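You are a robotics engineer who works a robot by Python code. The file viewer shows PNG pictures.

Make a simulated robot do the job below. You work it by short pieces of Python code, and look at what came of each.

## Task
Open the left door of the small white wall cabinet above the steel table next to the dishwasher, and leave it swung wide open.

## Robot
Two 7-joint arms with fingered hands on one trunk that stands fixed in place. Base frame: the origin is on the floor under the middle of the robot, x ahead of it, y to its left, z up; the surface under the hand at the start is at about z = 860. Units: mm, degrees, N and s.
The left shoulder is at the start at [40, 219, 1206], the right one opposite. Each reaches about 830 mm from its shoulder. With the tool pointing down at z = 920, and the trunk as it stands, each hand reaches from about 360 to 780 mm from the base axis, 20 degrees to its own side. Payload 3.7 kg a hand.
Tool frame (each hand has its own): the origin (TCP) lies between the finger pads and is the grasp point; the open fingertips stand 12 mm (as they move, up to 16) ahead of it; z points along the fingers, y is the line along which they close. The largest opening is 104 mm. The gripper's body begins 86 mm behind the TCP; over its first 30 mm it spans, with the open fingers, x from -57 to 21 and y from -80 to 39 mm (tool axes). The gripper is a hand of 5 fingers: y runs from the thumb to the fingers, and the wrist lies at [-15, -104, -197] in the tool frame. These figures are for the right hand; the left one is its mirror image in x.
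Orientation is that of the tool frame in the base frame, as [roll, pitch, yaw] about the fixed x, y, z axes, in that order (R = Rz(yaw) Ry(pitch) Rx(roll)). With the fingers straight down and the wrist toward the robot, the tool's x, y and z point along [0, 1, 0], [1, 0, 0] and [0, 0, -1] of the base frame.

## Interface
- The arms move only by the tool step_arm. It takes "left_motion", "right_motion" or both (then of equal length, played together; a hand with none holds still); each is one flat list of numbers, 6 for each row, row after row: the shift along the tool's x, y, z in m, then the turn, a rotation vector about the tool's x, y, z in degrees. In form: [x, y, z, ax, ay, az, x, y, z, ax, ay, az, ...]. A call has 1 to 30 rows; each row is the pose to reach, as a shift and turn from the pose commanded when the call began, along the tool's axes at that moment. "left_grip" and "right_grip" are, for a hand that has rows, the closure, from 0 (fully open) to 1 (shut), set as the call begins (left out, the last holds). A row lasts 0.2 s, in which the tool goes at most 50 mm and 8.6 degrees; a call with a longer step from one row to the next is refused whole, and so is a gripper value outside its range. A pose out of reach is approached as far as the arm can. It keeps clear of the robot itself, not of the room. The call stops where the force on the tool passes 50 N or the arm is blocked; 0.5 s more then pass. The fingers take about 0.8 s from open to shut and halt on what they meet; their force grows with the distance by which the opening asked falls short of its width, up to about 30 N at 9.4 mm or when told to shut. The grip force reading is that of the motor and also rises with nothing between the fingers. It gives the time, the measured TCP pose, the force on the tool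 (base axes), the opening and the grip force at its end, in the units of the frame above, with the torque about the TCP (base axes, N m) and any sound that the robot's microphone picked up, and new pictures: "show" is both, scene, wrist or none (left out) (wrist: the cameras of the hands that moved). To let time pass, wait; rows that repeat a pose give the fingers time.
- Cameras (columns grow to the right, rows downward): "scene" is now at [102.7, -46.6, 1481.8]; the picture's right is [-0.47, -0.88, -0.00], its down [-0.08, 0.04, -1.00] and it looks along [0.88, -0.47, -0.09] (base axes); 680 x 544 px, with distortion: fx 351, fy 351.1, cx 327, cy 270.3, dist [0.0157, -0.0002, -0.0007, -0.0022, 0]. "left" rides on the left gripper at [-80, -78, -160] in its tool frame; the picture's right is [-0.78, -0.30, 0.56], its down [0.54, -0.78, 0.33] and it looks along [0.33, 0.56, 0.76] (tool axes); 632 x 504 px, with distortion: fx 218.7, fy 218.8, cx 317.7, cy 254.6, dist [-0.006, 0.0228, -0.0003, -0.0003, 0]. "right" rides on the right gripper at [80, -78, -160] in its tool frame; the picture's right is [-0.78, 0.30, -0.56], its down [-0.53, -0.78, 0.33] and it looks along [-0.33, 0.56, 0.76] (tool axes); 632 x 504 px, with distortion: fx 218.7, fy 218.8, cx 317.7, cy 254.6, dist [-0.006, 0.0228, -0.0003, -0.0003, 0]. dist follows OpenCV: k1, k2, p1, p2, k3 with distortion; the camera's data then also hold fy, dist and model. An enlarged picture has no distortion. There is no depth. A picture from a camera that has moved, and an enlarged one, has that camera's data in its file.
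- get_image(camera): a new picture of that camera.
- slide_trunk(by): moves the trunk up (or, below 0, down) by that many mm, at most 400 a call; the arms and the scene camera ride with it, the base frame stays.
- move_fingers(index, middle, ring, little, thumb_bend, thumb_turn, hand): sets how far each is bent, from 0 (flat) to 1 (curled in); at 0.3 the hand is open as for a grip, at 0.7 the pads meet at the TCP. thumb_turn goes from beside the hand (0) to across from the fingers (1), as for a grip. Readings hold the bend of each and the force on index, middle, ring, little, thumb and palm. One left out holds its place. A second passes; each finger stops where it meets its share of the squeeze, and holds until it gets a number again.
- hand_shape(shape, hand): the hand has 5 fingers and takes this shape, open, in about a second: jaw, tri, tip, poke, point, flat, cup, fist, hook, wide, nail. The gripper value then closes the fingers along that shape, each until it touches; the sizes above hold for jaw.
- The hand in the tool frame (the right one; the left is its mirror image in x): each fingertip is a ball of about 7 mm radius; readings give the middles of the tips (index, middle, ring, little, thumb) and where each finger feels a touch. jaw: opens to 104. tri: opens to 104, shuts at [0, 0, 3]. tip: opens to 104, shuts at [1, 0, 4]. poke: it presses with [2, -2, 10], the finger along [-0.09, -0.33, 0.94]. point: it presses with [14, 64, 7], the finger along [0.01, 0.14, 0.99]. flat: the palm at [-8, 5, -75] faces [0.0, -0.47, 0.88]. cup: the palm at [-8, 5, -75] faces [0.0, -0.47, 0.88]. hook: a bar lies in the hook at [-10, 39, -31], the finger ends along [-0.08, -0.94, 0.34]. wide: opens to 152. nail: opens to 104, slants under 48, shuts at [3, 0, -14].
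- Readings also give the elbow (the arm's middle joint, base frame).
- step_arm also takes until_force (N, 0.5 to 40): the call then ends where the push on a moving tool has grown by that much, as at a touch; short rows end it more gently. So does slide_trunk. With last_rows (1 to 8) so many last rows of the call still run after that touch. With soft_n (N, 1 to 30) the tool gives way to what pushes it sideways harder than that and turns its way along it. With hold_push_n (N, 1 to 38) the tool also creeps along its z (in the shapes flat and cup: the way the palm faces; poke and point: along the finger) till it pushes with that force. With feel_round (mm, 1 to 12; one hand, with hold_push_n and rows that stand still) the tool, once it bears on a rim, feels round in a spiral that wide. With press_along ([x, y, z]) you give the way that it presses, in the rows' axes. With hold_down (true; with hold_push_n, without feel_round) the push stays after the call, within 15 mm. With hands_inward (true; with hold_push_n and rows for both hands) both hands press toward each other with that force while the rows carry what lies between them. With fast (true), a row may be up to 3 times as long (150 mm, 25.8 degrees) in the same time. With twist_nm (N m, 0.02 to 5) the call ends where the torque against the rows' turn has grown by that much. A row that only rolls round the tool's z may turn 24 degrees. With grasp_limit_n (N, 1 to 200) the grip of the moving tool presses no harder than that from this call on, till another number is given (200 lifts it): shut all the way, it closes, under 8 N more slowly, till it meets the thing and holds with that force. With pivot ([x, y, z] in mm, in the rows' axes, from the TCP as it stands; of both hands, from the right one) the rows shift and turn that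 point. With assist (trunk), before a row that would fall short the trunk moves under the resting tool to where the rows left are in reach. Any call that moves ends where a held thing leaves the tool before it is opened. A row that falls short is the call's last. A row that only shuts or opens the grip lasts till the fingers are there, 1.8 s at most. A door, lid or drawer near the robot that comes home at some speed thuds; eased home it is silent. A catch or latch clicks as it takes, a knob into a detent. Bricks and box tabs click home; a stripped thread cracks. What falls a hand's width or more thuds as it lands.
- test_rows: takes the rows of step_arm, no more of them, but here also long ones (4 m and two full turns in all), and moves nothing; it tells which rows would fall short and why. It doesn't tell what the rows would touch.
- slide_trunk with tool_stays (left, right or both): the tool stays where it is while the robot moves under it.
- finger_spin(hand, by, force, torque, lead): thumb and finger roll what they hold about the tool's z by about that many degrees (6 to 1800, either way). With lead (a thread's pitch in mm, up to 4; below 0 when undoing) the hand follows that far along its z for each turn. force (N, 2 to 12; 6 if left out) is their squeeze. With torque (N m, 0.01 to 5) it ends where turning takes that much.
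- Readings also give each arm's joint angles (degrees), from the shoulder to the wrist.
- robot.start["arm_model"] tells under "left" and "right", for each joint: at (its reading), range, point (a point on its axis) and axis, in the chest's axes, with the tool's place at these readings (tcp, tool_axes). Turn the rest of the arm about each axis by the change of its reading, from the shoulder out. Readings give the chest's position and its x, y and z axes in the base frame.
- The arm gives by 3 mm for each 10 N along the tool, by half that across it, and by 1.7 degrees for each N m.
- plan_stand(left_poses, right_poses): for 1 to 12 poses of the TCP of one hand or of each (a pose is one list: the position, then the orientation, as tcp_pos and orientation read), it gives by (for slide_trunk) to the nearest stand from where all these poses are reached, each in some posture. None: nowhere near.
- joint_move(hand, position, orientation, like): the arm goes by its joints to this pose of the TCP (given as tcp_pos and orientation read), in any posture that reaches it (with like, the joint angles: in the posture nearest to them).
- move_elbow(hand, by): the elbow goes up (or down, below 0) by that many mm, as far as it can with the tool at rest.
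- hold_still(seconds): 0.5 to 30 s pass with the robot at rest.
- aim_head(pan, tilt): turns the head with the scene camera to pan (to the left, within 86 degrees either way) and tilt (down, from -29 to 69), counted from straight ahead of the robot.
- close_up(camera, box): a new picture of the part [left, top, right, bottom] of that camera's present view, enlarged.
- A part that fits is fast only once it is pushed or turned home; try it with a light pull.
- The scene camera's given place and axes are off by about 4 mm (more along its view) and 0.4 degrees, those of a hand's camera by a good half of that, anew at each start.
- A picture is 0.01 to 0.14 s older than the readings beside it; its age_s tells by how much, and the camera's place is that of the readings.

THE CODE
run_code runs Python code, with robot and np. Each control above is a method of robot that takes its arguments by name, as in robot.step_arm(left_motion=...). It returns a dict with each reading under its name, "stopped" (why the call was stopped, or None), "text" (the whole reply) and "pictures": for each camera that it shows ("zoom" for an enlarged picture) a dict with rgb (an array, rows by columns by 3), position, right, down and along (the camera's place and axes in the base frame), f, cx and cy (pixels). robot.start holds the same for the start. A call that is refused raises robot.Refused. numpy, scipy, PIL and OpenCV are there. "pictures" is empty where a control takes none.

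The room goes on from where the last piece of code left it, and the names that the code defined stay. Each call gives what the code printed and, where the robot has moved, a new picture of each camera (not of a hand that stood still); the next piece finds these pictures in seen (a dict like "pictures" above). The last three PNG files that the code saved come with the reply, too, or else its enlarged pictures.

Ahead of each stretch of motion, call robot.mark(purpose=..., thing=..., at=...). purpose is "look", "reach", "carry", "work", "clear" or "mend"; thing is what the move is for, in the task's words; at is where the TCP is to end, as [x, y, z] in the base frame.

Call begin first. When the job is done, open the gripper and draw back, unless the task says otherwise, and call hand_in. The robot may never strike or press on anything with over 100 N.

Request:
begin()

```text
The code runs in /workdir/runs/start0.
time: 0.0
left_tcp_pos: [356.7, -49.2, 1510.9]
left_orientation: [179.9, 0.1, 90.0]
left_ft_force: [0.4, 0.0, 0.0]
left_torque: [0.0, 0.0, 0.01]
left_grip_width: 103.6
left_gripper_force: 0.1
left_shape: jaw
left_bend: [0.3, 0.3, 0.3, 0.3, 0.3, 0.97]
left_finger forces: [0.0, 0.0, 0.0, 0.1, 0.1, 0.1]
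left_fingertips: [[-5.9, 57.7, 3.1], [10.4, 59.1, 3.3], [28.5, 60.2, 0.0], [42.8, 56.9, -18.6], [0.2, -58.5, 1.8]]
left_joint angles: [154.7, -11.0, -80.6, 28.9, -79.1, 115.2, -135.3]
left_elbow: [169.6, 138.9, 1487.1]
right_tcp_pos: [245.0, -349.7, 1509.9]
right_orientation: [-180.0, 0.1, 90.0]
right_ft_force: [0.0, 1.1, 0.6]
right_torque: [0.0, 0.03, 0.04]
right_grip_width: 103.6
right_gripper_force: 0.0
right_shape: jaw
right_bend: [0.3, 0.3, 0.3, 0.3, 0.3, 0.97]
right_finger forces: [0.0, 0.0, 0.0, 0.0, 0.0, 0.0]
right_fingertips: [[6.0, 57.6, 3.0], [-11.4, 58.8, 4.2], [-27.9, 58.4, 0.7], [-43.1, 57.2, -19.0], [0.3, -58.7, 1.5]]
right_joint angles: [12.8, 140.8, 41.6, 66.5, 131.2, -110.6, 13.5]
right_elbow: [-1.6, -411.9, 1454.7]
trunk travel left (down, up): [-442.0, 29.0]
chest position: [-0.3, -1.8, 1204.9]
chest axes: [[1.0, 0.0, -0.0004], [0.0, 1.0, 0.0019], [0.0004, -0.0019, 1.0]]
head pan, tilt: [-28.0, 5.1]
at 0 s; pictures: scene, right, left
```

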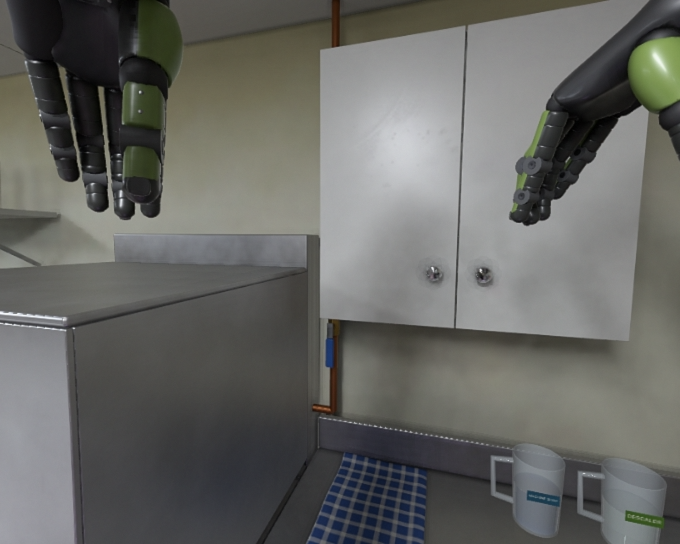

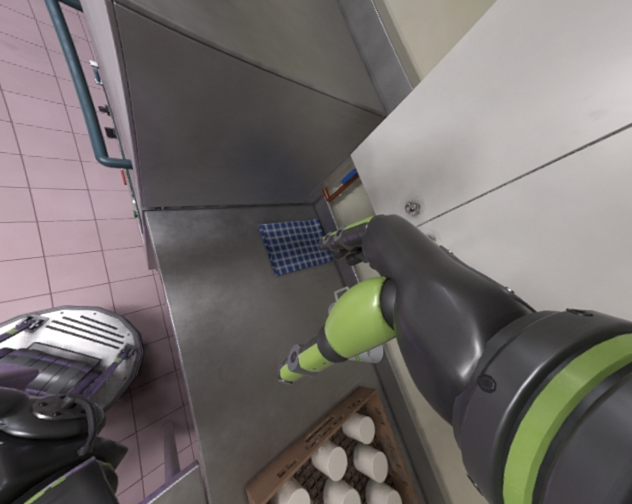

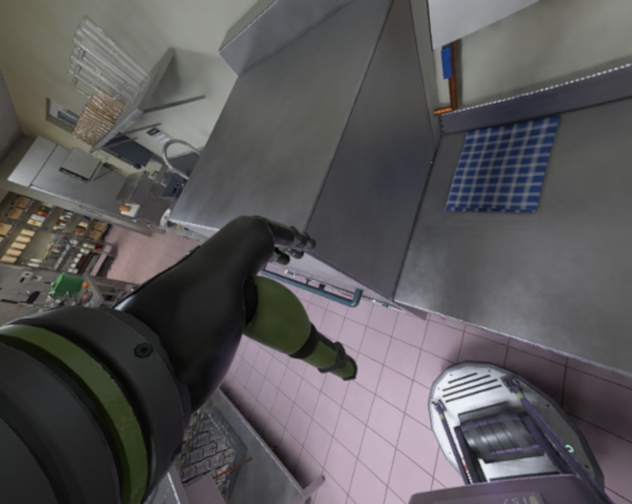

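```python
import json
print(robot.start.keys())
for k,p in robot.start['pictures'].items():
    print(k,{a:(b if a!='rgb' else b.shape) for a,b in p.items()})
print(json.dumps(robot.start['arm_model'],default=str))
from PIL import Image
P0=robot.start['pictures']
r1=robot.close_up(camera='scene',box=[405,235,515,323])
r2=robot.close_up(camera='right',box=[380,170,470,260])
for r in (r1,r2):
    print({a:(b if a!='rgb' else b.shape) for a,b in r['pictures']['zoom'].items()})
```

```text
dict_keys(['stopped', 'text', 'time', 'left_tcp_pos', 'left_orientation', 'left_ft_force', 'left_torque', 'left_grip_width', 'left_gripper_force', 'left_shape', 'left_bend', 'left_finger forces', 'left_fingertips', 'left_joint angles', 'left_elbow', 'right_tcp_pos', 'right_orientation', 'right_ft_force', 'right_torque', 'right_grip_width', 'right_gripper_force', 'right_shape', 'right_bend', 'right_finger forces', 'right_fingertips', 'right_joint angles', 'right_elbow', 'trunk travel left (down, up)', 'chest position', 'chest axes', 'head pan, tilt', 'pictures', 'arm_model'])
scene {'position': array([ 102.7,  -46.6, 1481.8]), 'right': array([-0.4694, -0.883 , -0.0015]), 'down': array([-0.0787,  0.0436, -0.9959]), 'along': array([ 0.8795, -0.4674, -0.09  ]), 'f': 351.0, 'cx': 327.0, 'cy': 270.3, 'fy': 351.1, 'dist': array([ 0.0157, -0.0002, -0.0007, -0.0022,  0.    ]), 'model': 'radial', 'age_s': 0.08, 'rgb': (544, 680, 3)}
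right {'position': array([ 168.3, -269. , 1670.7]), 'right': array([ 0.2966, -0.7764,  0.5562]), 'down': array([-0.7768, -0.5349, -0.3325]), 'along': array([ 0.5556, -0.3334, -0.7617]), 'f': 218.7, 'cx': 317.7, 'cy': 254.6, 'fy': 218.8, 'dist': array([-0.006 ,  0.0228, -0.0003, -0.0003,  0.    ]), 'model': 'radial', 'age_s': 0.08, 'rgb': (504, 632, 3)}
left {'position': array([ 279.2, -132.2, 1669.6]), 'right': array([-0.2976, -0.7751, -0.5574]), 'down': array([-0.776 ,  0.5365, -0.3317]), 'along': array([ 0.5561,  0.3339, -0.7611]), 'f': 218.7, 'cx': 317.7, 'cy': 254.6, 'fy': 218.8, 'dist': array([-0.006 ,  0.0228, -0.0003, -0.0003,  0.    ]), 'model': 'radial', 'age_s': 0.089, 'rgb': (504, 632, 3)}
{"left": {"at": [154.66, -11.03, -80.55, 28.91, -79.12, 115.16, -135.27], "range": [[-66.0, 170.0], [-23.0, 147.0], [-147.0, 147.0], [2.0, 144.0], [-164.0, 164.0], [-115.0, 115.0], [-172.0, 172.0]], "point": [[39.6, 153.0, 0.3], [39.6, 221.5, 0.2], [79.5, 203.4, 84.6], [168.2, 142.0, 279.7], [200.3, 97.7, 358.4], [251.4, -28.6, 503.6], [284.6, -28.8, 459.7]], "axis": [[0.0, -1.0, 0.0019], [-0.9039, 0.0008, 0.4277], [-0.4198, 0.1895, -0.8876], [0.8782, -0.162, -0.45], [-0.2567, 0.6341, -0.7293], [0.562, 0.7119, 0.4211], [-0.6025, 0.0035, 0.7981]], "slides": [false, false, false, false, false, false, false], "tcp": [356.0, -44.4, 306.5], "tool_axes": [[0.0005, 1.0, -0.0041], [1.0, -0.0005, 0.0009], [0.0009, -0.0041, -1.0]]}, "right": {"at": [12.78, 140.77, 41.62, 66.55, 131.21, -110.56, 13.55], "range": [[-66.0, 170.0], [-23.0, 147.0], [-147.0, 147.0], [2.0, 144.0], [-164.0, 164.0], [-115.0, 115.0], [-172.0, 172.0]], "point": [[39.6, -148.3, 0.9], [39.6, -216.8, 1.0], [23.3, -276.8, 73.0], [-2.1, -406.7, 252.5], [37.9, -401.5, 339.4], [140.4, -357.4, 504.2], [173.6, -357.5, 460.3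]], "axis": [[0.0, -1.0, 0.0019], [-0.9751, -0.0004, -0.2216], [-0.1717, -0.631, 0.7565], [-0.7525, 0.5796, 0.3127], [0.515, 0.2218, 0.828], [0.1869, -0.9717, 0.1441], [0.6024, -0.0025, -0.7982]], "slides": [false, false, false, false, false, false, false], "tcp": [245.0, -343.0, 307.0], "tool_axes": [[0.0001, 1.0, -0.0031], [1.0, -0.0001, 0.0007], [0.0007, -0.0031, -1.0]]}}
{'position': array([ 102.7,  -46.6, 1481.8]), 'right': array([-0.4694, -0.883 , -0.0015]), 'down': array([-0.0787,  0.0436, -0.9959]), 'along': array([ 0.8795, -0.4674, -0.09  ]), 'f': 2173.8, 'cx': -483.3, 'cy': 218.5, 'age_s': 0.08, 'rgb': (545, 680, 3)}
{'position': array([ 168.3, -269. , 1670.7]), 'right': array([ 0.2966, -0.7764,  0.5562]), 'down': array([-0.7768, -0.5349, -0.3325]), 'along': array([ 0.5556, -0.3334, -0.7617]), 'f': 1225.5, 'cx': -284.7, 'cy': 473.8, 'age_s': 0.08, 'rgb': (504, 632, 3)}
at 0 s; pictures: 002_zoom.png, 003_zoom.png
```

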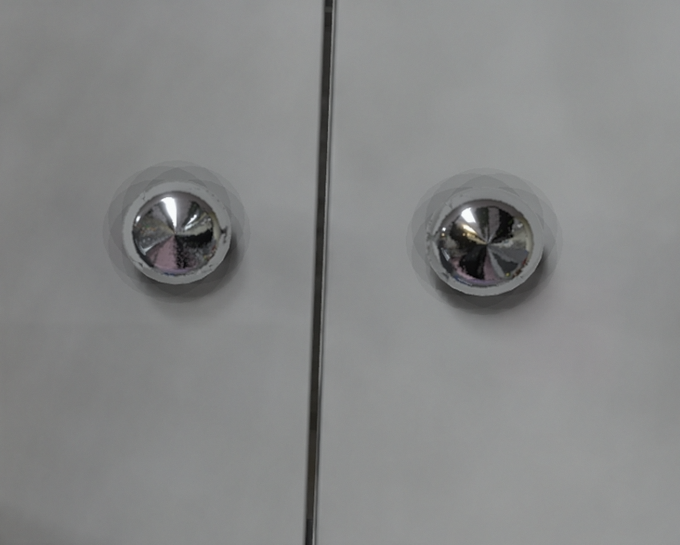

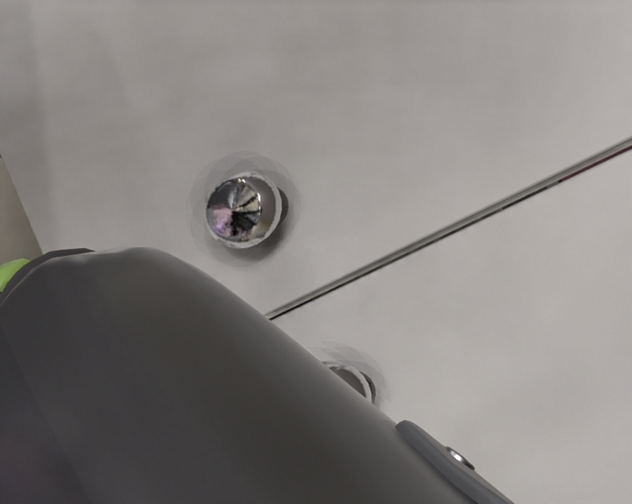

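```python
import cv2
def ray(p,u,v):
    if 'dist' in p:
        K=np.array([[p['f'],0,p['cx']],[0,p.get('fy',p['f']),p['cy']],[0,0,1]])
        x,y=cv2.undistortPoints(np.array([[[u,v]]],float),K,np.array(p['dist']))[0,0]
    else:
        x=(u-p['cx'])/p['f'];y=(v-p['cy'])/p['f']
    d=x*np.array(p['right'])+y*np.array(p['down'])+np.array(p['along'])
    return np.array(p['position'],float),d/np.linalg.norm(d)
def tri(*rs):
    A=np.zeros((3,3));b=np.zeros(3)
    for o,d in rs:
        M=np.eye(3)-np.outer(d,d);A+=M;b+=M@o
    X=np.linalg.solve(A,b)
    return X,[round(float(np.linalg.norm(np.cross(X-o,d))),1) for o,d in rs]
def proj(p,X):
    X=np.array(X,float)-p['position']
    c=np.array([X@p['right'],X@p['down'],X@p['along']])
    K=np.array([[p['f'],0,p['cx']],[0,p.get('fy',p['f']),p['cy']],[0,0,1]])
    return cv2.projectPoints(c[None],np.zeros(3),np.zeros(3),K,np.array(p.get('dist',np.zeros(5))))[0][0,0]
z1=r1['pictures']['zoom'];z2=r2['pictures']['zoom']
print('knob tip',tri(ray(z1,176,234),ray(z2,234,209)))
print('knob rim',tri(ray(z1,176,231),ray(z2,246,210)))
print('corner BL',tri(ray(P0['scene'],320,318),ray(P0['right'],351,154)))
a=robot.close_up(camera='scene',box=[290,290,370,354])['pictures']['zoom']
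b=robot.close_up(camera='right',box=[310,120,400,192])['pictures']['zoom']
c=robot.close_up(camera='left',box=[410,0,510,80])['pictures']['zoom']
```

```text
knob tip (array([ 641.56173948, -578.37471682, 1413.27952458]), [4.8, 4.8])
knob rim (array([ 649.61918056, -586.88816642, 1412.97435165]), [4.4, 4.4])
corner BL (array([ 847.35933712, -418.6001097 , 1294.60483756]), [5.1, 5.1])
at 0 s; pictures: 004_zoom.png, 005_zoom.png, 006_zoom.png
```

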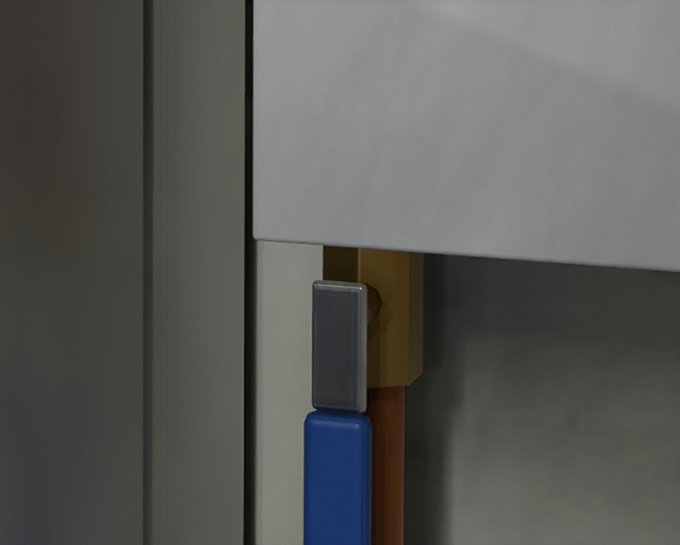

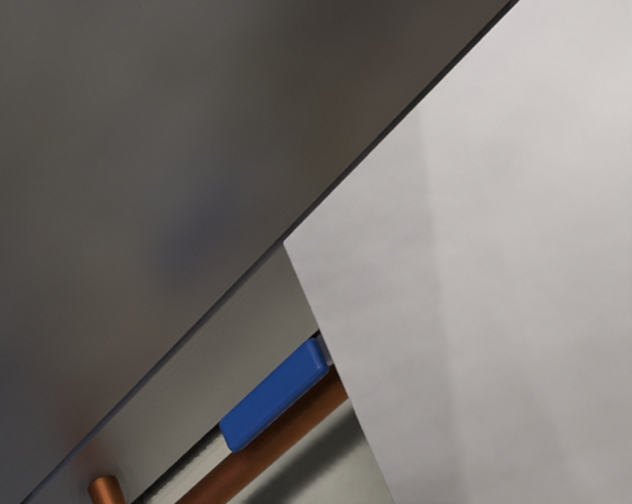

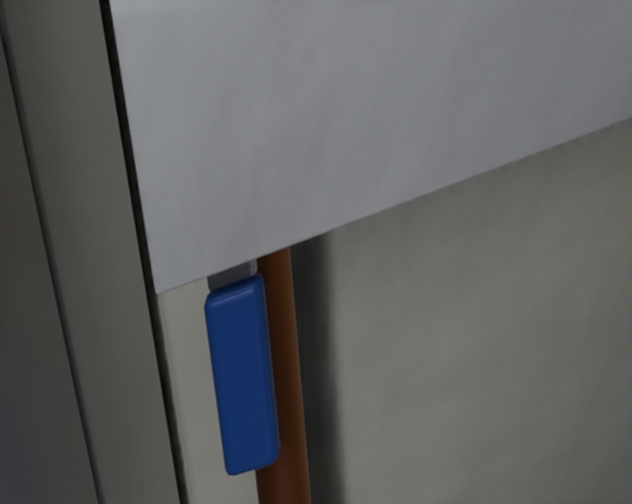

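```python
print('BL',tri(ray(a,254,238),ray(b,284,242),ray(c,157,293)))
print('BL',tri(ray(a,254,238),ray(b,284,242)))
print('BL',tri(ray(a,254,238),ray(c,157,293)))
print('BL',tri(ray(b,284,242),ray(c,157,293)))
S=P0['scene'];Rr=P0['right'];L=P0['left']
for k,p in P0.items():
    Image.fromarray(p['rgb']).resize((p['rgb'].shape[1]*2,p['rgb'].shape[0]*2),Image.LANCZOS).save(f'big_{k}.png')
```

```text
BL (array([ 841.23545353, -415.79014492, 1295.09950548]), [4.0, 4.3, 1.9])
BL (array([ 843.13382037, -417.14111696, 1295.04533992]), [4.0, 4.0])
BL (array([ 841.52020272, -417.23991731, 1292.77359528]), [2.3, 2.3])
BL (array([ 835.24492653, -411.87999797, 1300.35687475]), [2.4, 2.4])
at 0 s; pictures: big_scene.png, big_right.png, big_left.png
```

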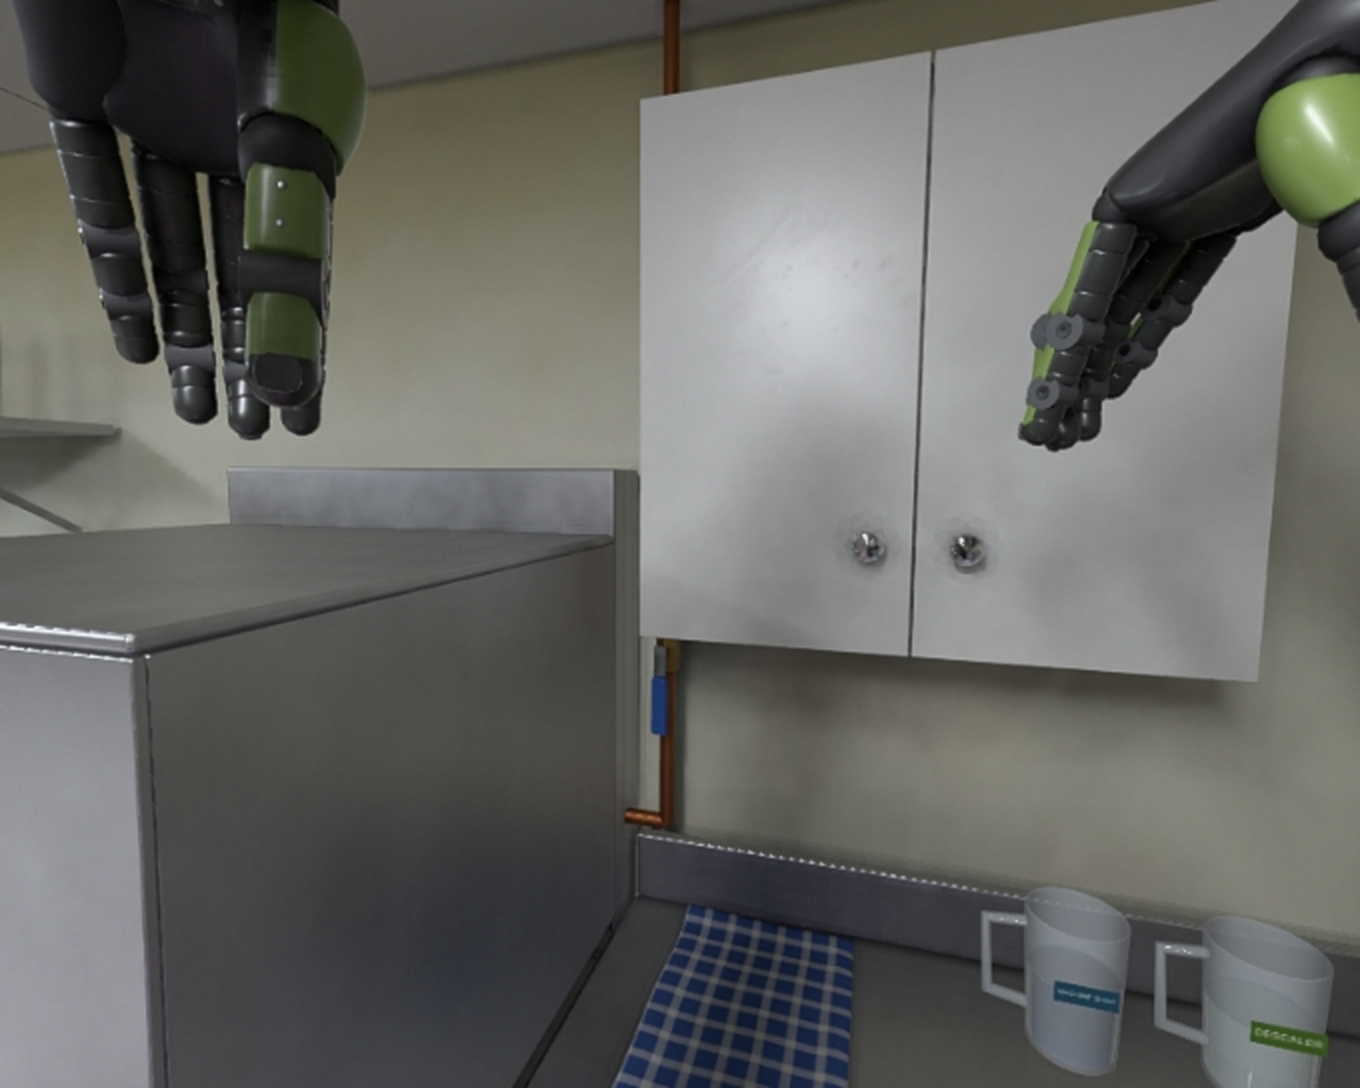

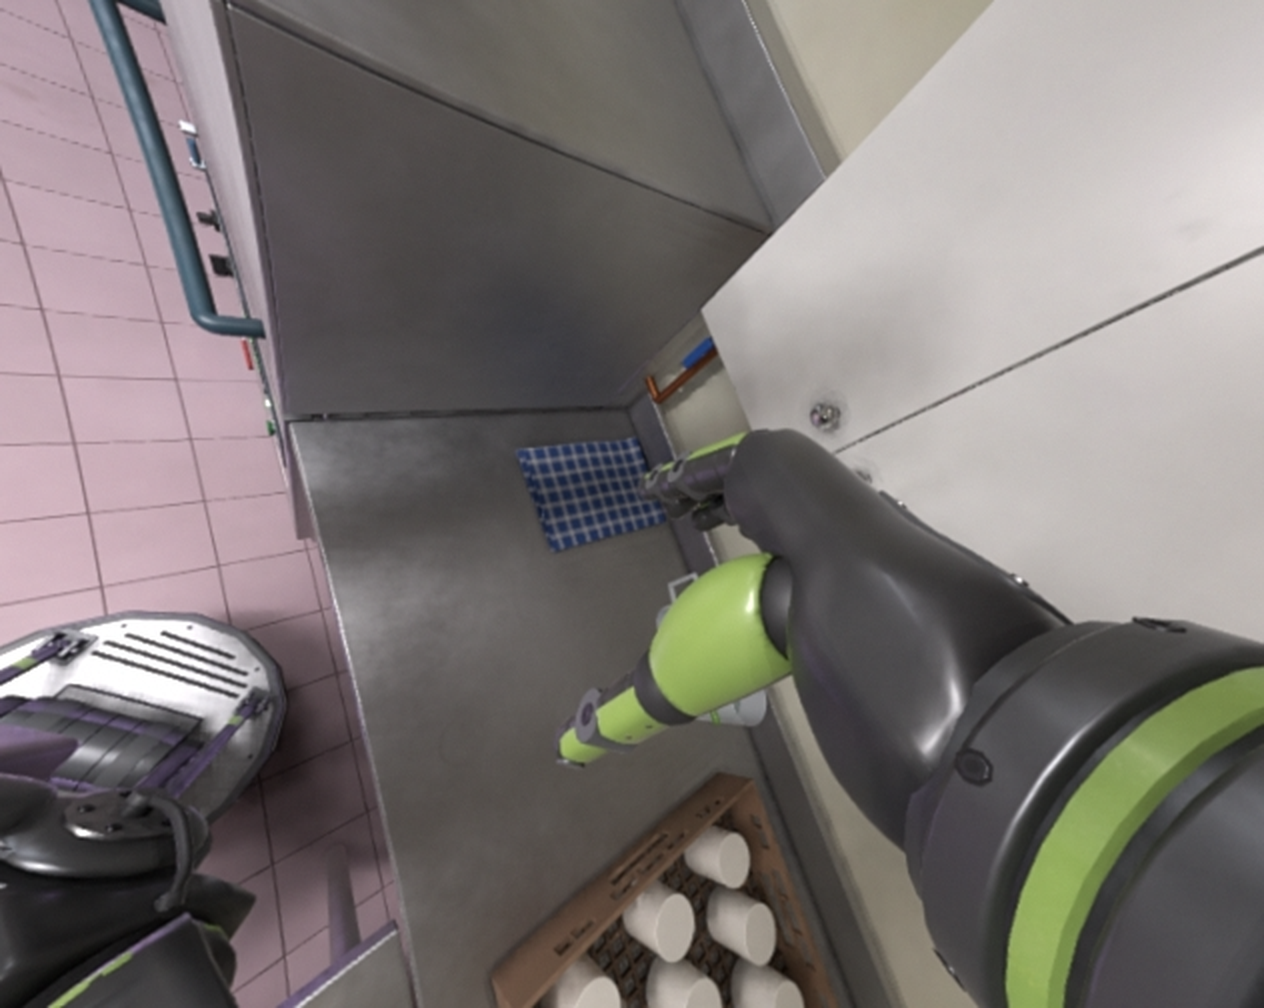

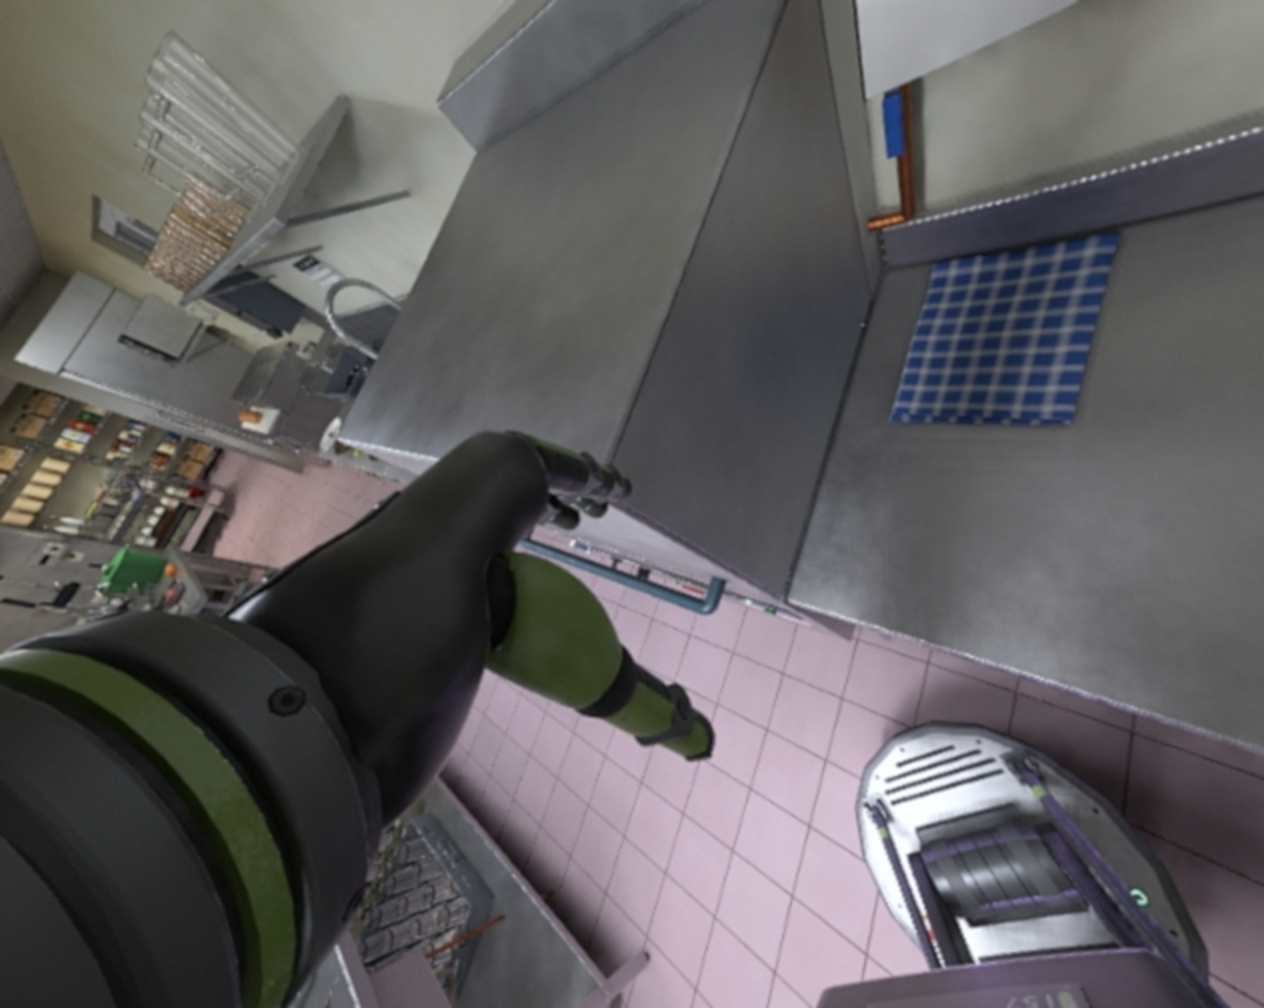

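```python
from scipy.optimize import least_squares
from scipy.spatial.transform import Rotation as Rot
def h(u,v): return (u+.5)/2-.5,(v+.5)/2-.5
cams={'s':S,'r':Rr,'l':L}
def rr(cam,u,v): return (cam,)+ray(cams[cam],*h(u,v))
def rz(cam,z,u,v): return (cam,)+ray(z,u,v)
pts={
'knob':[rz('s',z1,176,234),rz('r',z2,234,209)],
'elbow':[rr('s',667,822),rr('r',657,399),rr('l',908,216)],
'tw1':[rr('r',518,450),rr('l',892,421)],
'tw2':[rr('r',555,551),rr('l',1074,423)],
'tw3':[rr('s',690,906),rr('r',637,438),rr('l',932,264)],
'tw4':[rr('s',853,940),rr('l',1119,233)],
'dwback':[rr('s',612,540),rr('r',772,235)],
'dwfront':[rr('s',147,655),rr('r',229,8)],
'tablecorner':[rr('r',287,421),rr('l',787,599)],
'valve':[rz('r',b,232,440),rz('l',c,252,468),rr('s',658,735)],
'dwleftback':[rr('s',229,523),rr('l',476,150)],
}
names=list(pts)
X0=np.concatenate([tri(*[(o,d) for _,o,d in pts[n]])[0] for n in names])
def unpack(x):
    cp={k:(x[i*6:i*6+3],Rot.from_rotvec(np.radians(x[i*6+3:i*6+6]))) for i,k in enumerate('srl')}
    return cp,x[18:24],x[24:].reshape(-1,3)
def res(x):
    cp,(bx,by,bz,yaw,w,H),XX=unpack(x)
    out=[]
    for i,k in enumerate('srl'):
        s=1 if k=='s' else .6
        out+=list(x[i*6:i*6+3]/(3*s))+list(x[i*6+3:i*6+6]/(.3*s))
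    def pr(ob,X,sig=0.003):
        k,o,d=ob;o=o+cp[k][0];d=cp[k][1].apply(d);v=X-o
        return list(np.cross(v/np.linalg.norm(v),d)/sig)
    def ln(ob,X,dirn,sig=0.002):
        k,o,d=ob;o=o+cp[k][0];d=cp[k][1].apply(d);n=np.cross(X-o,dirn);n/=np.linalg.norm(n)
        return [n@d/sig]
    for n,X in zip(names,XX):
        for ob in pts[n]: out+=pr(ob,X,0.001 if n=='knob' else 0.004)
    B=np.array([bx,by,bz]);e=np.array([np.sin(np.radians(yaw)),-np.cos(np.radians(yaw)),0]);Z=np.array([0,0,1.])
    for ob in (rz('s',a,254,238),rz('r',b,284,242),rz('l',c,157,293)): out+=pr(ob,B,0.001)
    out+=pr(rr('s',640,99),B+H*Z,.002)+pr(rr('s',933,51),B+H*Z+w*e,.002)+pr(rr('s',910,656),B+w*e,.002)+pr(rr('s',1257,682),B+2*w*e,.003)
    out+=ln(rz('r',z2,268,318),B+w*e,Z,.001)+ln(rr('r',1264,250),B+w*e,Z)+ln(rr('r',996,0),B,Z)+ln(rz('l',c,632,118),B,e,.001)+ln(rz('r',b,394,503),B,e,.001)
    out+=[(XX[2,2]-860)/5,(XX[3,2]-860)/5,(XX[8,2]-860)/5]
    return np.array(out)
sol=least_squares(res,np.concatenate([np.zeros(18),[841,-416,1295,-45,300,600],X0]))
np.set_printoptions(precision=1,suppress=True,linewidth=160)
cp,door,XX=unpack(sol.x)
print(sol.cost,np.round(sol.x[:18],2));print(door)
cov=np.linalg.inv(sol.jac.T@sol.jac);print('sd',np.sqrt(np.diag(cov))[18:27])
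B=door[:3];yaw=np.radians(door[3]);e=np.array([np.sin(yaw),-np.cos(yaw),0]);n_in=np.array([np.cos(yaw),np.sin(yaw),0])
for n,X in zip(names,XX): print(n,X,'along door %.1f, out %.1f'%((X-B)@e,-(X-B)@n_in))
print('robot origin',(-B)@e,B@n_in)
```

```text
6.645554863465368 [ 2.3  0.8  0.4 -0.3  0.   0.2 -0.7 -0.2 -1.3  0.1  0.1 -0.1 -0.1 -0.1  1.2 -0.1 -0.   0.1]
[ 841.7 -414.8 1295.3  -45.1  303.1  605. ]
sd [8.7 3.8 5.  0.4 3.8 7.3 6.5 5.6 3.7]
knob [ 639.7 -574.3 1414.3] along door 255.7, out 29.7
elbow [ 963.1 -517.   989.4] along door -13.8, out -158.1
tw1 [ 708.5 -315.5  859.9] along door 24.1, out 164.3
tw2 [ 550.3 -483.4  859.8] along door 254.7, out 157.3
tw3 [ 959.4 -555.2  849.8] along door 15.8, out -182.5
tw4 [ 784.1 -711.3  855.4] along door 250.2, out -169.3
dwback [ 973.3 -439.3 1398. ] along door -75.9, out -110.3
dwfront [ 516.4   13.3 1395.9] along door -72.1, out 532.8
tablecorner [510.2   7.5 859.9] along door -63.6, out 533.1
valve [ 944.7 -496.2 1125.1] along door -15.4, out -130.4
dwleftback [1459.6   30.9 1406.8] along door -752.2, out -121.0
robot origin 302.82899861510805 888.1177846832877
at 0 s; pictures: none, as the robot has not moved
```

```python
AM=robot.start['arm_model']
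def fk(q,side='right',chest=None):
    m=AM[side];P=np.array(m['point'],float);A=np.array(m['axis'],float);A/=np.linalg.norm(A,axis=1)[:,None]
    R=np.eye(3);t=np.zeros(3);out=[]
    for i in range(7):
        out.append(R@P[i]+t)
        Ri=Rot.from_rotvec(A[i]*np.radians(q[i]-m['at'][i])).as_matrix()
        t=R@(P[i]-Ri@P[i])+t;R=R@Ri
    c=np.array(robot.start['chest position'] if chest is None else chest);C=np.array(robot.start['chest axes']).T
    return C@(R@np.array(m['tcp'])+t)+c, C@R@np.array(m['tool_axes']).T, np.array([C@o+c for o in out])
def Rm(rpy): return Rot.from_euler('xyz',rpy,degrees=True).as_matrix()
def rpy(R): return Rot.from_matrix(R).as_euler('xyz',degrees=True)
def Rh(head,down=0,roll=0):
    # tool z at that heading, pitched down; fingers on top, thumb below
    R0=np.array([[0,0,1],[1,0,0],[0,1,0.]])
    return Rot.from_euler('ZY',[head,down],degrees=True).as_matrix()@R0@Rot.from_euler('z',roll,degrees=True).as_matrix()
def rows(p0,R0,poses):
    o=[]
    for p,R in poses:
        o+=list(R0.T@(np.array(p)-p0)/1000)+list(Rot.from_matrix(R0.T@R).as_rotvec(degrees=True))
    return [float(x) for x in o]
def ik(p,R,q0,w=0.02):
    rg=np.array(AM['right']['range']);q0=np.clip(q0,rg[:,0]+.1,rg[:,1]-.1)
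    def f(q):
        t,Rq,_=fk(q);return np.r_[t-p,Rot.from_matrix(Rq.T@R).as_rotvec(degrees=True)*3,w*(q-q0)]
    s=least_squares(f,q0,bounds=(rg[:,0],rg[:,1]));return s.x,np.linalg.norm(s.fun[:6])
st=robot.start
p0=np.array(st['right_tcp_pos']);R0=Rm(st['right_orientation']);q0=np.array(st['right_joint angles'])
print(fk(q0)[0],p0)
Z=np.array([0,0,1.])
def dpt(a_,o_,z_,th=0):
    Rz=Rot.from_euler('z',-th,degrees=True).as_matrix()
    p=B+Rz@(a_*e-o_*n_in);p[2]=z_;return p
Kg=dpt(255.7,22,1414)
Rg=Rh(-30)
pre=Kg-90*Rg[:,2]
def interp(pa,Ra,pb,Rb,N,ease=True):
    rv=Rot.from_matrix(Ra.T@Rb).as_rotvec();o=[]
    for i in range(1,N+1):
        s=i/N
        if ease: s=0.5*s+0.5*(3*s*s-2*s**3)
        o.append((pa+(pb-pa)*s,Ra@Rot.from_rotvec(rv*s).as_matrix()))
    return o
app=interp(p0,R0,pre,Rg,16)
pull=[(dpt(255.7,22,1414,th),Rh(-30-th*0.8)) for th in np.arange(0,51,5)]
q=q0.copy()
for p,R in app+pull:
    q,er=ik(p,R,q);print(p,q,round(er,1),fk(q)[2][3],fk(q)[2][5])
print(robot.test_rows(right_motion=rows(p0,R0,app+pull))['text'])
```

```text
[ 244.6 -345.5 1511.3] [ 245.  -349.7 1509.9]
[ 256.9 -356.5 1506.4] [  13.9  138.6   41.    69.6  128.3 -106.8   13.6] 0.0 [  -5.1 -418.5 1448.6] [ 141.3 -366.6 1697.6]
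[ 272.1 -365.2 1501.8] [  15.1  136.4   40.4   73.6  124.9 -102.    14.7] 0.0 [  -8.1 -428.2 1439.7] [ 142.8 -369.4 1684.4]
[ 290.1 -375.6 1496.5] [ 16.5 133.5  39.6  78.4 120.6 -96.4  16.2] 0.0 [ -10.6 -439.8 1428.3] [ 145.7 -372.6 1667.3]
[ 310.4 -387.3 1490.4] [ 18.  130.2  38.4  83.8 115.2 -90.2  18.4] 0.0 [ -12.  -452.8 1414.3] [ 150.4 -376.1 1646.3]
[ 332.7 -400.1 1483.8] [ 19.4 126.5  36.9  89.5 108.4 -83.8  21.3] 0.0 [ -11.6 -466.5 1397.8] [ 157.5 -380.  1621.5]
[ 356.4 -413.7 1476.7] [ 20.6 122.4  34.9  95.3 100.2 -77.3  25. ] 0.0 [  -8.6 -480.5 1379.2] [ 167.6 -384.3 1593.2]
[ 381.  -427.8 1469.4] [ 21.4 117.9  32.7 100.9  90.2 -71.1  29.6] 0.0 [  -2.6 -494.  1358.6] [ 181.1 -389.1 1562. ]
[ 406.1 -442.3 1462. ] [ 21.2 113.1  30.3 105.7  78.4 -65.5  35. ] 0.0 [   7.  -506.5 1336.3] [ 198.  -394.5 1528.8]
[ 431.2 -456.7 1454.5] [ 19.7 108.2  28.4 109.4  65.  -60.5  41.1] 0.0 [  19.4 -517.  1313.2] [ 218.4 -400.5 1494.5]
[ 455.8 -470.8 1447.2] [ 16.4 103.8  27.2 111.7  50.3 -55.8  48.1] 0.0 [  32.5 -524.6 1291.5] [ 241.8 -407.1 1460.3]
[ 479.5 -484.4 1440.1] [ 11.  100.7  26.8 112.3  34.6 -51.3  57.3] 0.0 [  43.8 -528.6 1275.5] [ 267.4 -414.3 1427.3]
[ 501.7 -497.2 1433.5] [  3.6  99.7  27.3 111.3  17.9 -47.7  69.8] 0.0 [  53.1 -529.8 1269. ] [ 294.4 -421.9 1396.4]
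[ 522.1 -508.9 1427.4] [ -5.2 100.6  28.7 108.8   1.3 -46.7  84.5] 0.0 [  62.9 -528.7 1271.3] [ 321.4 -429.5 1368.6]
[ 540.1 -519.3 1422.1] [-13.9 102.8  30.3 105.3 -12.7 -48.6  98.7] 0.0 [  75.3 -525.8 1278.9] [ 347.1 -436.9 1344.5]
[ 555.3 -528.  1417.5] [-21.3 105.5  31.5 101.5 -22.5 -52.1 109.9] 0.0 [  89.6 -521.5 1287.7] [ 370.1 -443.6 1324.7]
[ 567.2 -534.8 1414. ] [-27.  108.1  32.3  97.8 -28.5 -55.8 117.7] 0.0 [ 103.7 -516.8 1294.7] [ 388.8 -449.2 1309.6]
[ 645.1 -579.8 1414. ] [-44.1 121.7  36.2  71.3 -32.4 -50.2 137.7] 0.0 [ 173.8 -482.4 1321.2] [ 466.7 -494.2 1309.6]
[ 631.5 -562.1 1414. ] [-41.4 121.3  35.6  78.5 -26.3 -56.8 128.2] 0.0 [ 167.2 -483.5 1325.9] [ 459.5 -464.2 1309.6]
[ 619.4 -543.2 1414. ] [-39.9 122.   35.5  84.3 -21.5 -64.  120.8] 0.0 [ 166.1 -481.4 1331.6] [ 454.7 -433.6 1309.6]
[ 609.1 -523.3 1414. ] [-39.4 123.7  35.9  88.8 -17.3 -71.5 115. ] 0.0 [ 169.9 -476.  1338.7] [ 452.4 -402.5 1309.6]
[ 600.5 -502.7 1414. ] [-39.8 126.3  36.7  92.  -13.6 -79.  110.4] 0.0 [ 177.9 -467.2 1346.9] [ 452.7 -371.2 1309.6]
[ 593.8 -481.3 1414. ] [-40.8 129.6  37.9  93.9 -10.1 -86.3 106.6] 0.0 [ 189.6 -455.1 1355.6] [ 455.5 -339.8 1309.6]
[ 588.9 -459.4 1414. ] [-42.2 133.6  39.4  94.6  -6.8 -93.2 103.5] 0.0 [ 203.9 -439.7 1363.9] [ 460.8 -308.7 1309.6]
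[ 586.  -437.3 1414. ] [-44.  138.   41.   93.9  -3.6 -99.5 100.7] 0.0 [ 220.1 -421.2 1370.8] [ 468.7 -277.9 1309.6]
[ 585.  -414.9 1414. ] [ -46.1  142.7   42.7   92.    -0.7 -105.    98. ] 0.0 [ 237.2 -400.  1375.8] [ 479.1 -247.8 1309.6]
[ 586.  -392.5 1414. ] [ -49.1  147.    45.7   88.7    0.6 -109.6   94.4] 0.0 [ 255.4 -379.4 1374.3] [ 492.  -218.4 1309.6]
[ 588.9 -370.3 1414. ] [ -59.8  147.    61.9   84.   -11.2 -112.6   81.3] 0.0 [ 282.3 -376.6 1336. ] [ 507.3 -190.1 1309.6]
every row is in reach
right fingertips at the last pose, as now bent (base frame): [[596.0, -369.0, 1473.0], [580.0, -375.0, 1474.0], [563.0, -377.0, 1474.0], [543.0, -365.0, 1472.0], [590.0, -370.0, 1356.0]]
at 0 s; pictures: scene
```

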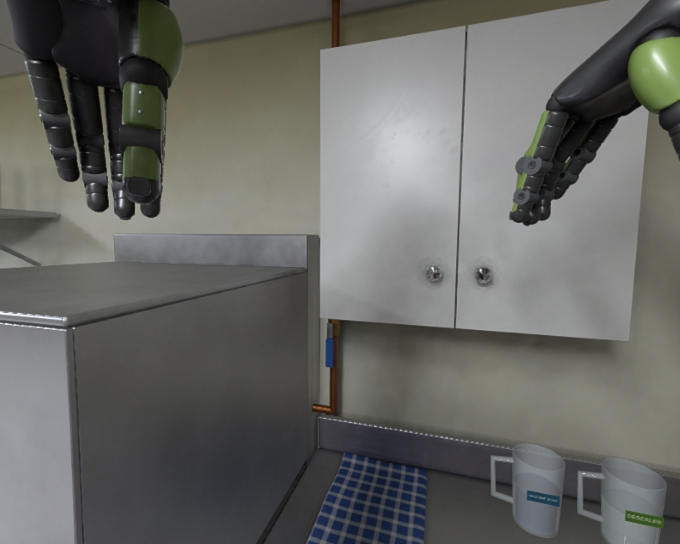

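```python
def cur(r): return np.array(r['right_tcp_pos']),Rm(r['right_orientation'])
def brief(r):
    print('\n'.join(l for l in r['text'].split('\n') if not l.startswith('left_')))
robot.mark(purpose='reach',thing='knob of the left door of the wall cabinet',at=[float(x) for x in pre])
m1=robot.step_arm(right_motion=rows(p0,R0,app),right_grip=0.35,show='both')
brief(m1)
cmd_p,cmd_R=pre.copy(),Rg.copy()
W1=m1['pictures']['right'];S1=m1['pictures']['scene']
uv=proj(W1,XX[0]);print(uv)
zz=robot.close_up(camera='right',box=[int(uv[0]-50),int(uv[1]-40),int(uv[0]+50),int(uv[1]+40)])['pictures']['zoom']
```

```text
time: 3.7
right_tcp_pos: [569.8, -533.8, 1411.9]
right_orientation: [90.0, 0.0, 60.0]
right_ft_force: [-0.2, 1.0, -0.1]
right_torque: [0.03, 0.01, 0.01]
right_grip_width: 67.8
right_gripper_force: 0.2
right_shape: jaw
right_bend: [0.44, 0.44, 0.44, 0.44, 0.44, 0.99]
right_finger forces: [0.1, 0.1, 0.0, 0.0, 0.0, 0.1]
right_fingertips: [[6.1, 40.8, 4.2], [-11.4, 41.1, 3.9], [-26.7, 42.4, -0.1], [-43.0, 43.9, -13.3], [0.6, -41.9, 2.4]]
right_joint angles: [-26.1, 108.9, 31.1, 98.5, -27.8, -56.9, 117.7]
right_elbow: [108.2, -519.0, 1299.2]
right joints allow a turn about the tool's z of: [110.0, -320.0]
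trunk travel left (down, up): [-442.0, 29.0]
chest position: [3.4, -3.2, 1203.5]
chest axes: [[1.0, 0.0, -0.0018], [0.0, 1.0, 0.0026], [0.0018, -0.0026, 1.0]]
head pan, tilt: [-28.0, 5.1]
[277.3 306.8]
at 4 s; pictures: scene, right, 010_zoom.png
```

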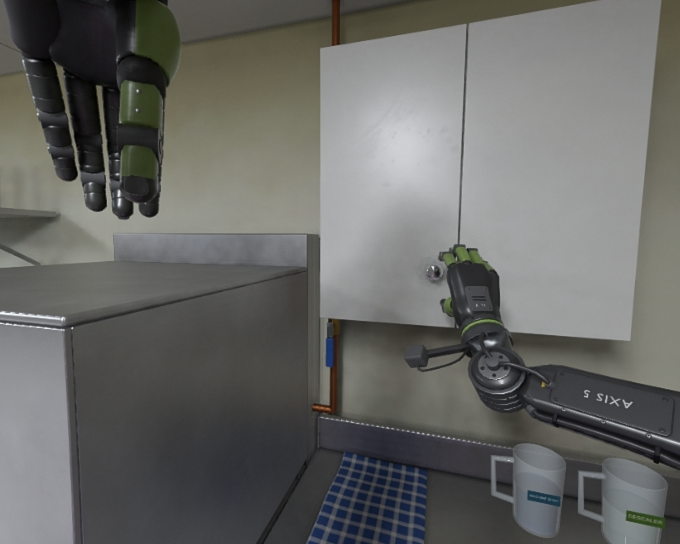

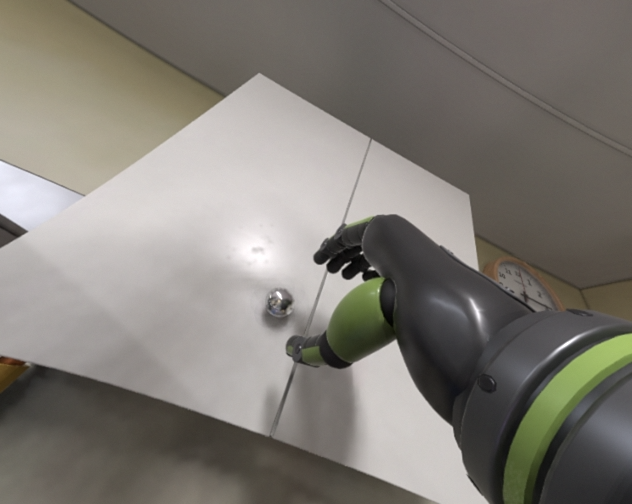

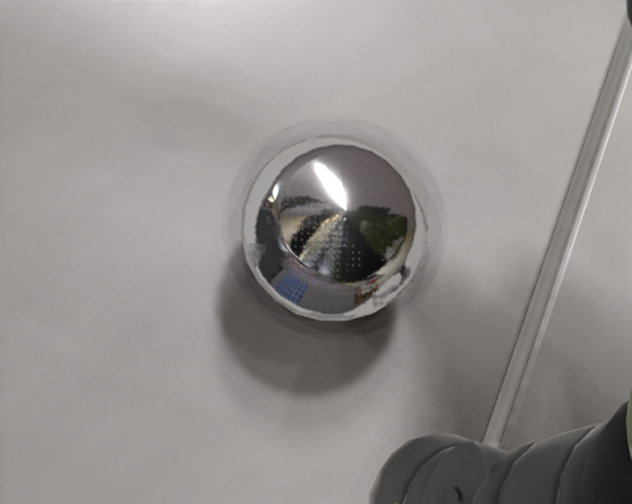

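```python
za=robot.close_up(camera='right',box=[230,50,310,114])['pictures']['zoom']
zb=robot.close_up(camera='right',box=[330,110,410,174])['pictures']['zoom']
zc=robot.close_up(camera='right',box=[230,400,310,464])['pictures']['zoom']
print(W1['position'],zz['f'])
```

```text
[ 473.6 -384.6 1335.1] 1377.4
at 4 s; pictures: 012_zoom.png, 013_zoom.png, 014_zoom.png
```

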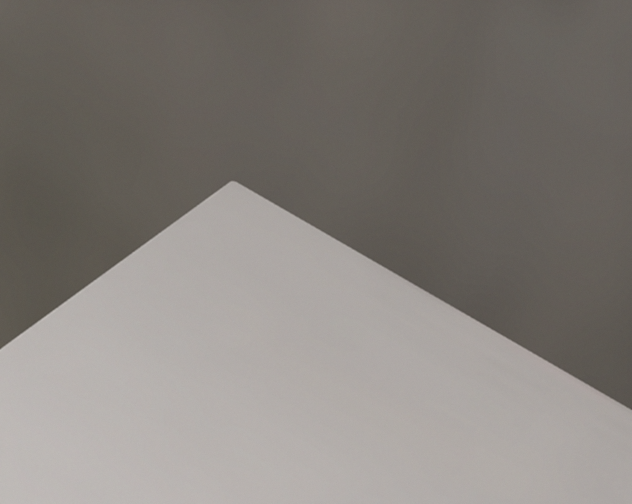

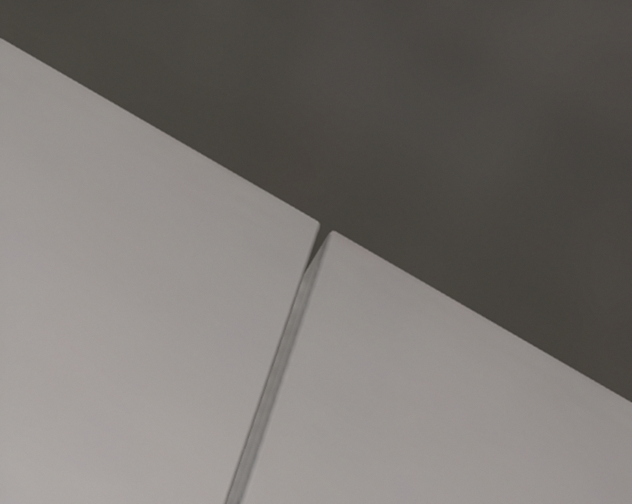

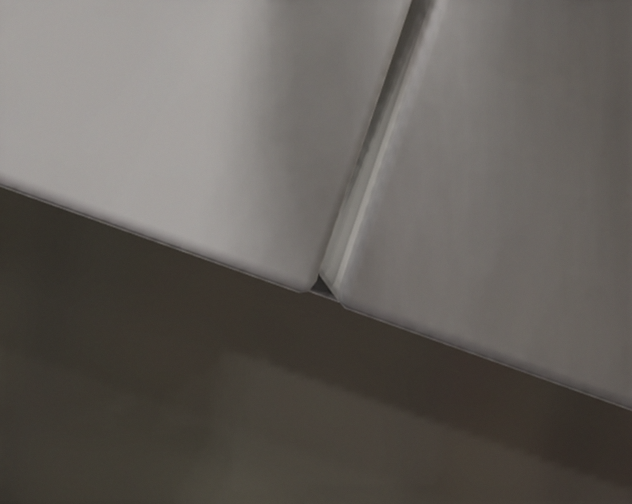

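```python
# camera errors are fixed in each camera's own mount frame
def Cm(p): return np.array([p['right'],p['down'],p['along']]).T
def ob(k,p,u,v):
    o,d=ray(p,u,v);return (k,o,d,Cm(p))
def obh(k,p,u,v): return ob(k,p,*h(u,v))
pts2={
'tip':([ob('s',z1,176,234),ob('r',z2,234,209),ob('r',zz,346,210)],0.001),
'ring':([ob('s',z1,176,231),ob('r',z2,247,210),ob('r',zz,336,227)],0.0015),
'elbow':([obh('s',S,667,822),obh('r',Rr,657,399),obh('l',L,908,216)],.004),
'tw1':([obh('r',Rr,518,450),obh('l',L,892,421)],.004),
'tw2':([obh('r',Rr,555,551),obh('l',L,1074,423)],.004),
'dwback':([obh('s',S,612,540),obh('r',Rr,772,235)],.004),
'dwfront':([obh('s',S,147,655),obh('r',Rr,229,8)],.004),
'tablecorner':([obh('r',Rr,287,421),obh('l',L,787,599)],.004),
}
names2=list(pts2)
X02=np.concatenate([tri(*[(o[1],o[2]) for o in pts2[n][0]])[0] for n in names2])
def res2(x):
    cp,(bx,by,bz,yaw,w,H),XX=unpack(x);out=[]
    for i,k in enumerate('srl'):
        s=1 if k=='s' else .6
        out+=list(x[i*6:i*6+3]/(3*s))+list(x[i*6+3:i*6+6]/(.3*s))
    def adj(o_):
        k,o,d,C=o_;return o+C@cp[k][0],C@cp[k][1].apply(C.T@d)
    def pr(o_,X,sig):
        o,d=adj(o_);v=X-o;return list(np.cross(v/np.linalg.norm(v),d)/sig)
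    def ln(o_,X,dirn,sig=.002):
        o,d=adj(o_);n=np.cross(X-o,dirn);n/=np.linalg.norm(n);return [n@d/sig]
    for n,X in zip(names2,XX):
        for o_ in pts2[n][0]: out+=pr(o_,X,pts2[n][1])
    B=np.array([bx,by,bz]);e=np.array([np.sin(np.radians(yaw)),-np.cos(np.radians(yaw)),0])
    for o_ in (ob('s',a,254,238),ob('r',b,284,242),ob('l',c,157,293)): out+=pr(o_,B,.001)
    out+=pr(obh('s',S,640,99),B+H*Z,.002)+pr(obh('s',S,933,51),B+H*Z+w*e,.002)+pr(obh('s',S,910,656),B+w*e,.002)+pr(obh('s',S,1257,682),B+2*w*e,.003)
    out+=ln(ob('r',z2,268,318),B+w*e,Z,.001)+ln(obh('r',Rr,1264,250),B+w*e,Z)+ln(obh('r',Rr,996,0),B,Z)+ln(ob('l',c,632,118),B,e,.001)+ln(ob('r',b,394,503),B,e,.001)
    out+=pr(ob('r',za,233,180),B+H*Z,.001)+pr(ob('r',zb,326,226),B+H*Z+w*e,.001)+pr(ob('r',zc,323,295),B+w*e,.0015)+ln(ob('r',W1,0,356),B,e,.004)
    out+=[(XX[3,2]-862)/5,(XX[4,2]-862)/5,(XX[7,2]-860)/5]
    return np.array(out)
sol2=least_squares(res2,np.concatenate([np.zeros(18),door,X02]))
cp2,door2,XX2=unpack(sol2.x)
print(sol2.cost,np.round(sol2.x[:18],2));print(door2)
cov=np.linalg.inv(sol2.jac.T@sol2.jac);print('sd',np.sqrt(np.diag(cov))[18:30])
B=door2[:3];yaw=np.radians(door2[3]);e=np.array([np.sin(yaw),-np.cos(yaw),0]);n_in=np.array([np.cos(yaw),np.sin(yaw),0])
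for n,X in zip(names2,XX2): print(n,X,'along door %.1f, out %.1f'%((X-B)@e,-(X-B)@n_in))
d=(XX2[1]-W1['position'])@W1['along'];print('ring dia',184/zz['f']*d)
# check of the hand camera against the fingertips
pc,Rc=cur(m1)
im=W1['rgb'].copy();im=cv2.resize(im,None,fx=4,fy=4,interpolation=cv2.INTER_CUBIC)
for t in m1['right_fingertips']:
    u=proj(W1,pc+Rc@np.array(t));cv2.circle(im,(int(u[0]*4+1.5),int(u[1]*4+1.5)),3,(255,0,0),-1)
Image.fromarray(im[850:1550,950:1650]).save('tips.png')
```

```text
8.431650787911849 [-1.2 -2.7  1.8  0.3 -0.3 -0.3 -0.2  0.7  0.7  0.1 -0.1 -0.  -0.8 -0.8 -1.3  0.1  0.  -0.1]
[ 834.  -410.8 1301.8  -45.   299.4  598.7]
sd [1.7 1.6 1.2 0.2 1.3 3.  1.  1.8 0.9 1.2 2.  0.9]
tip [ 632.3 -567.1 1420.2] along door 253.2, out 31.9
ring [ 639.9 -575.2 1420.3] along door 253.5, out 20.9
elbow [ 952.5 -511.  1001.7] along door -13.0, out -154.7
tw1 [ 709.  -314.8  862.1] along door 20.6, out 156.3
tw2 [ 551.3 -482.6  862. ] along door 250.8, out 149.1
dwback [ 961.5 -434.1 1403.9] along door -73.8, out -106.7
dwfront [ 513.3   12.  1399.2] along door -72.0, out 525.7
tablecorner [511.1   7.9 859.9] along door -67.5, out 524.4
ring dia 34.34062364006466
at 4 s; pictures: tips.png
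```

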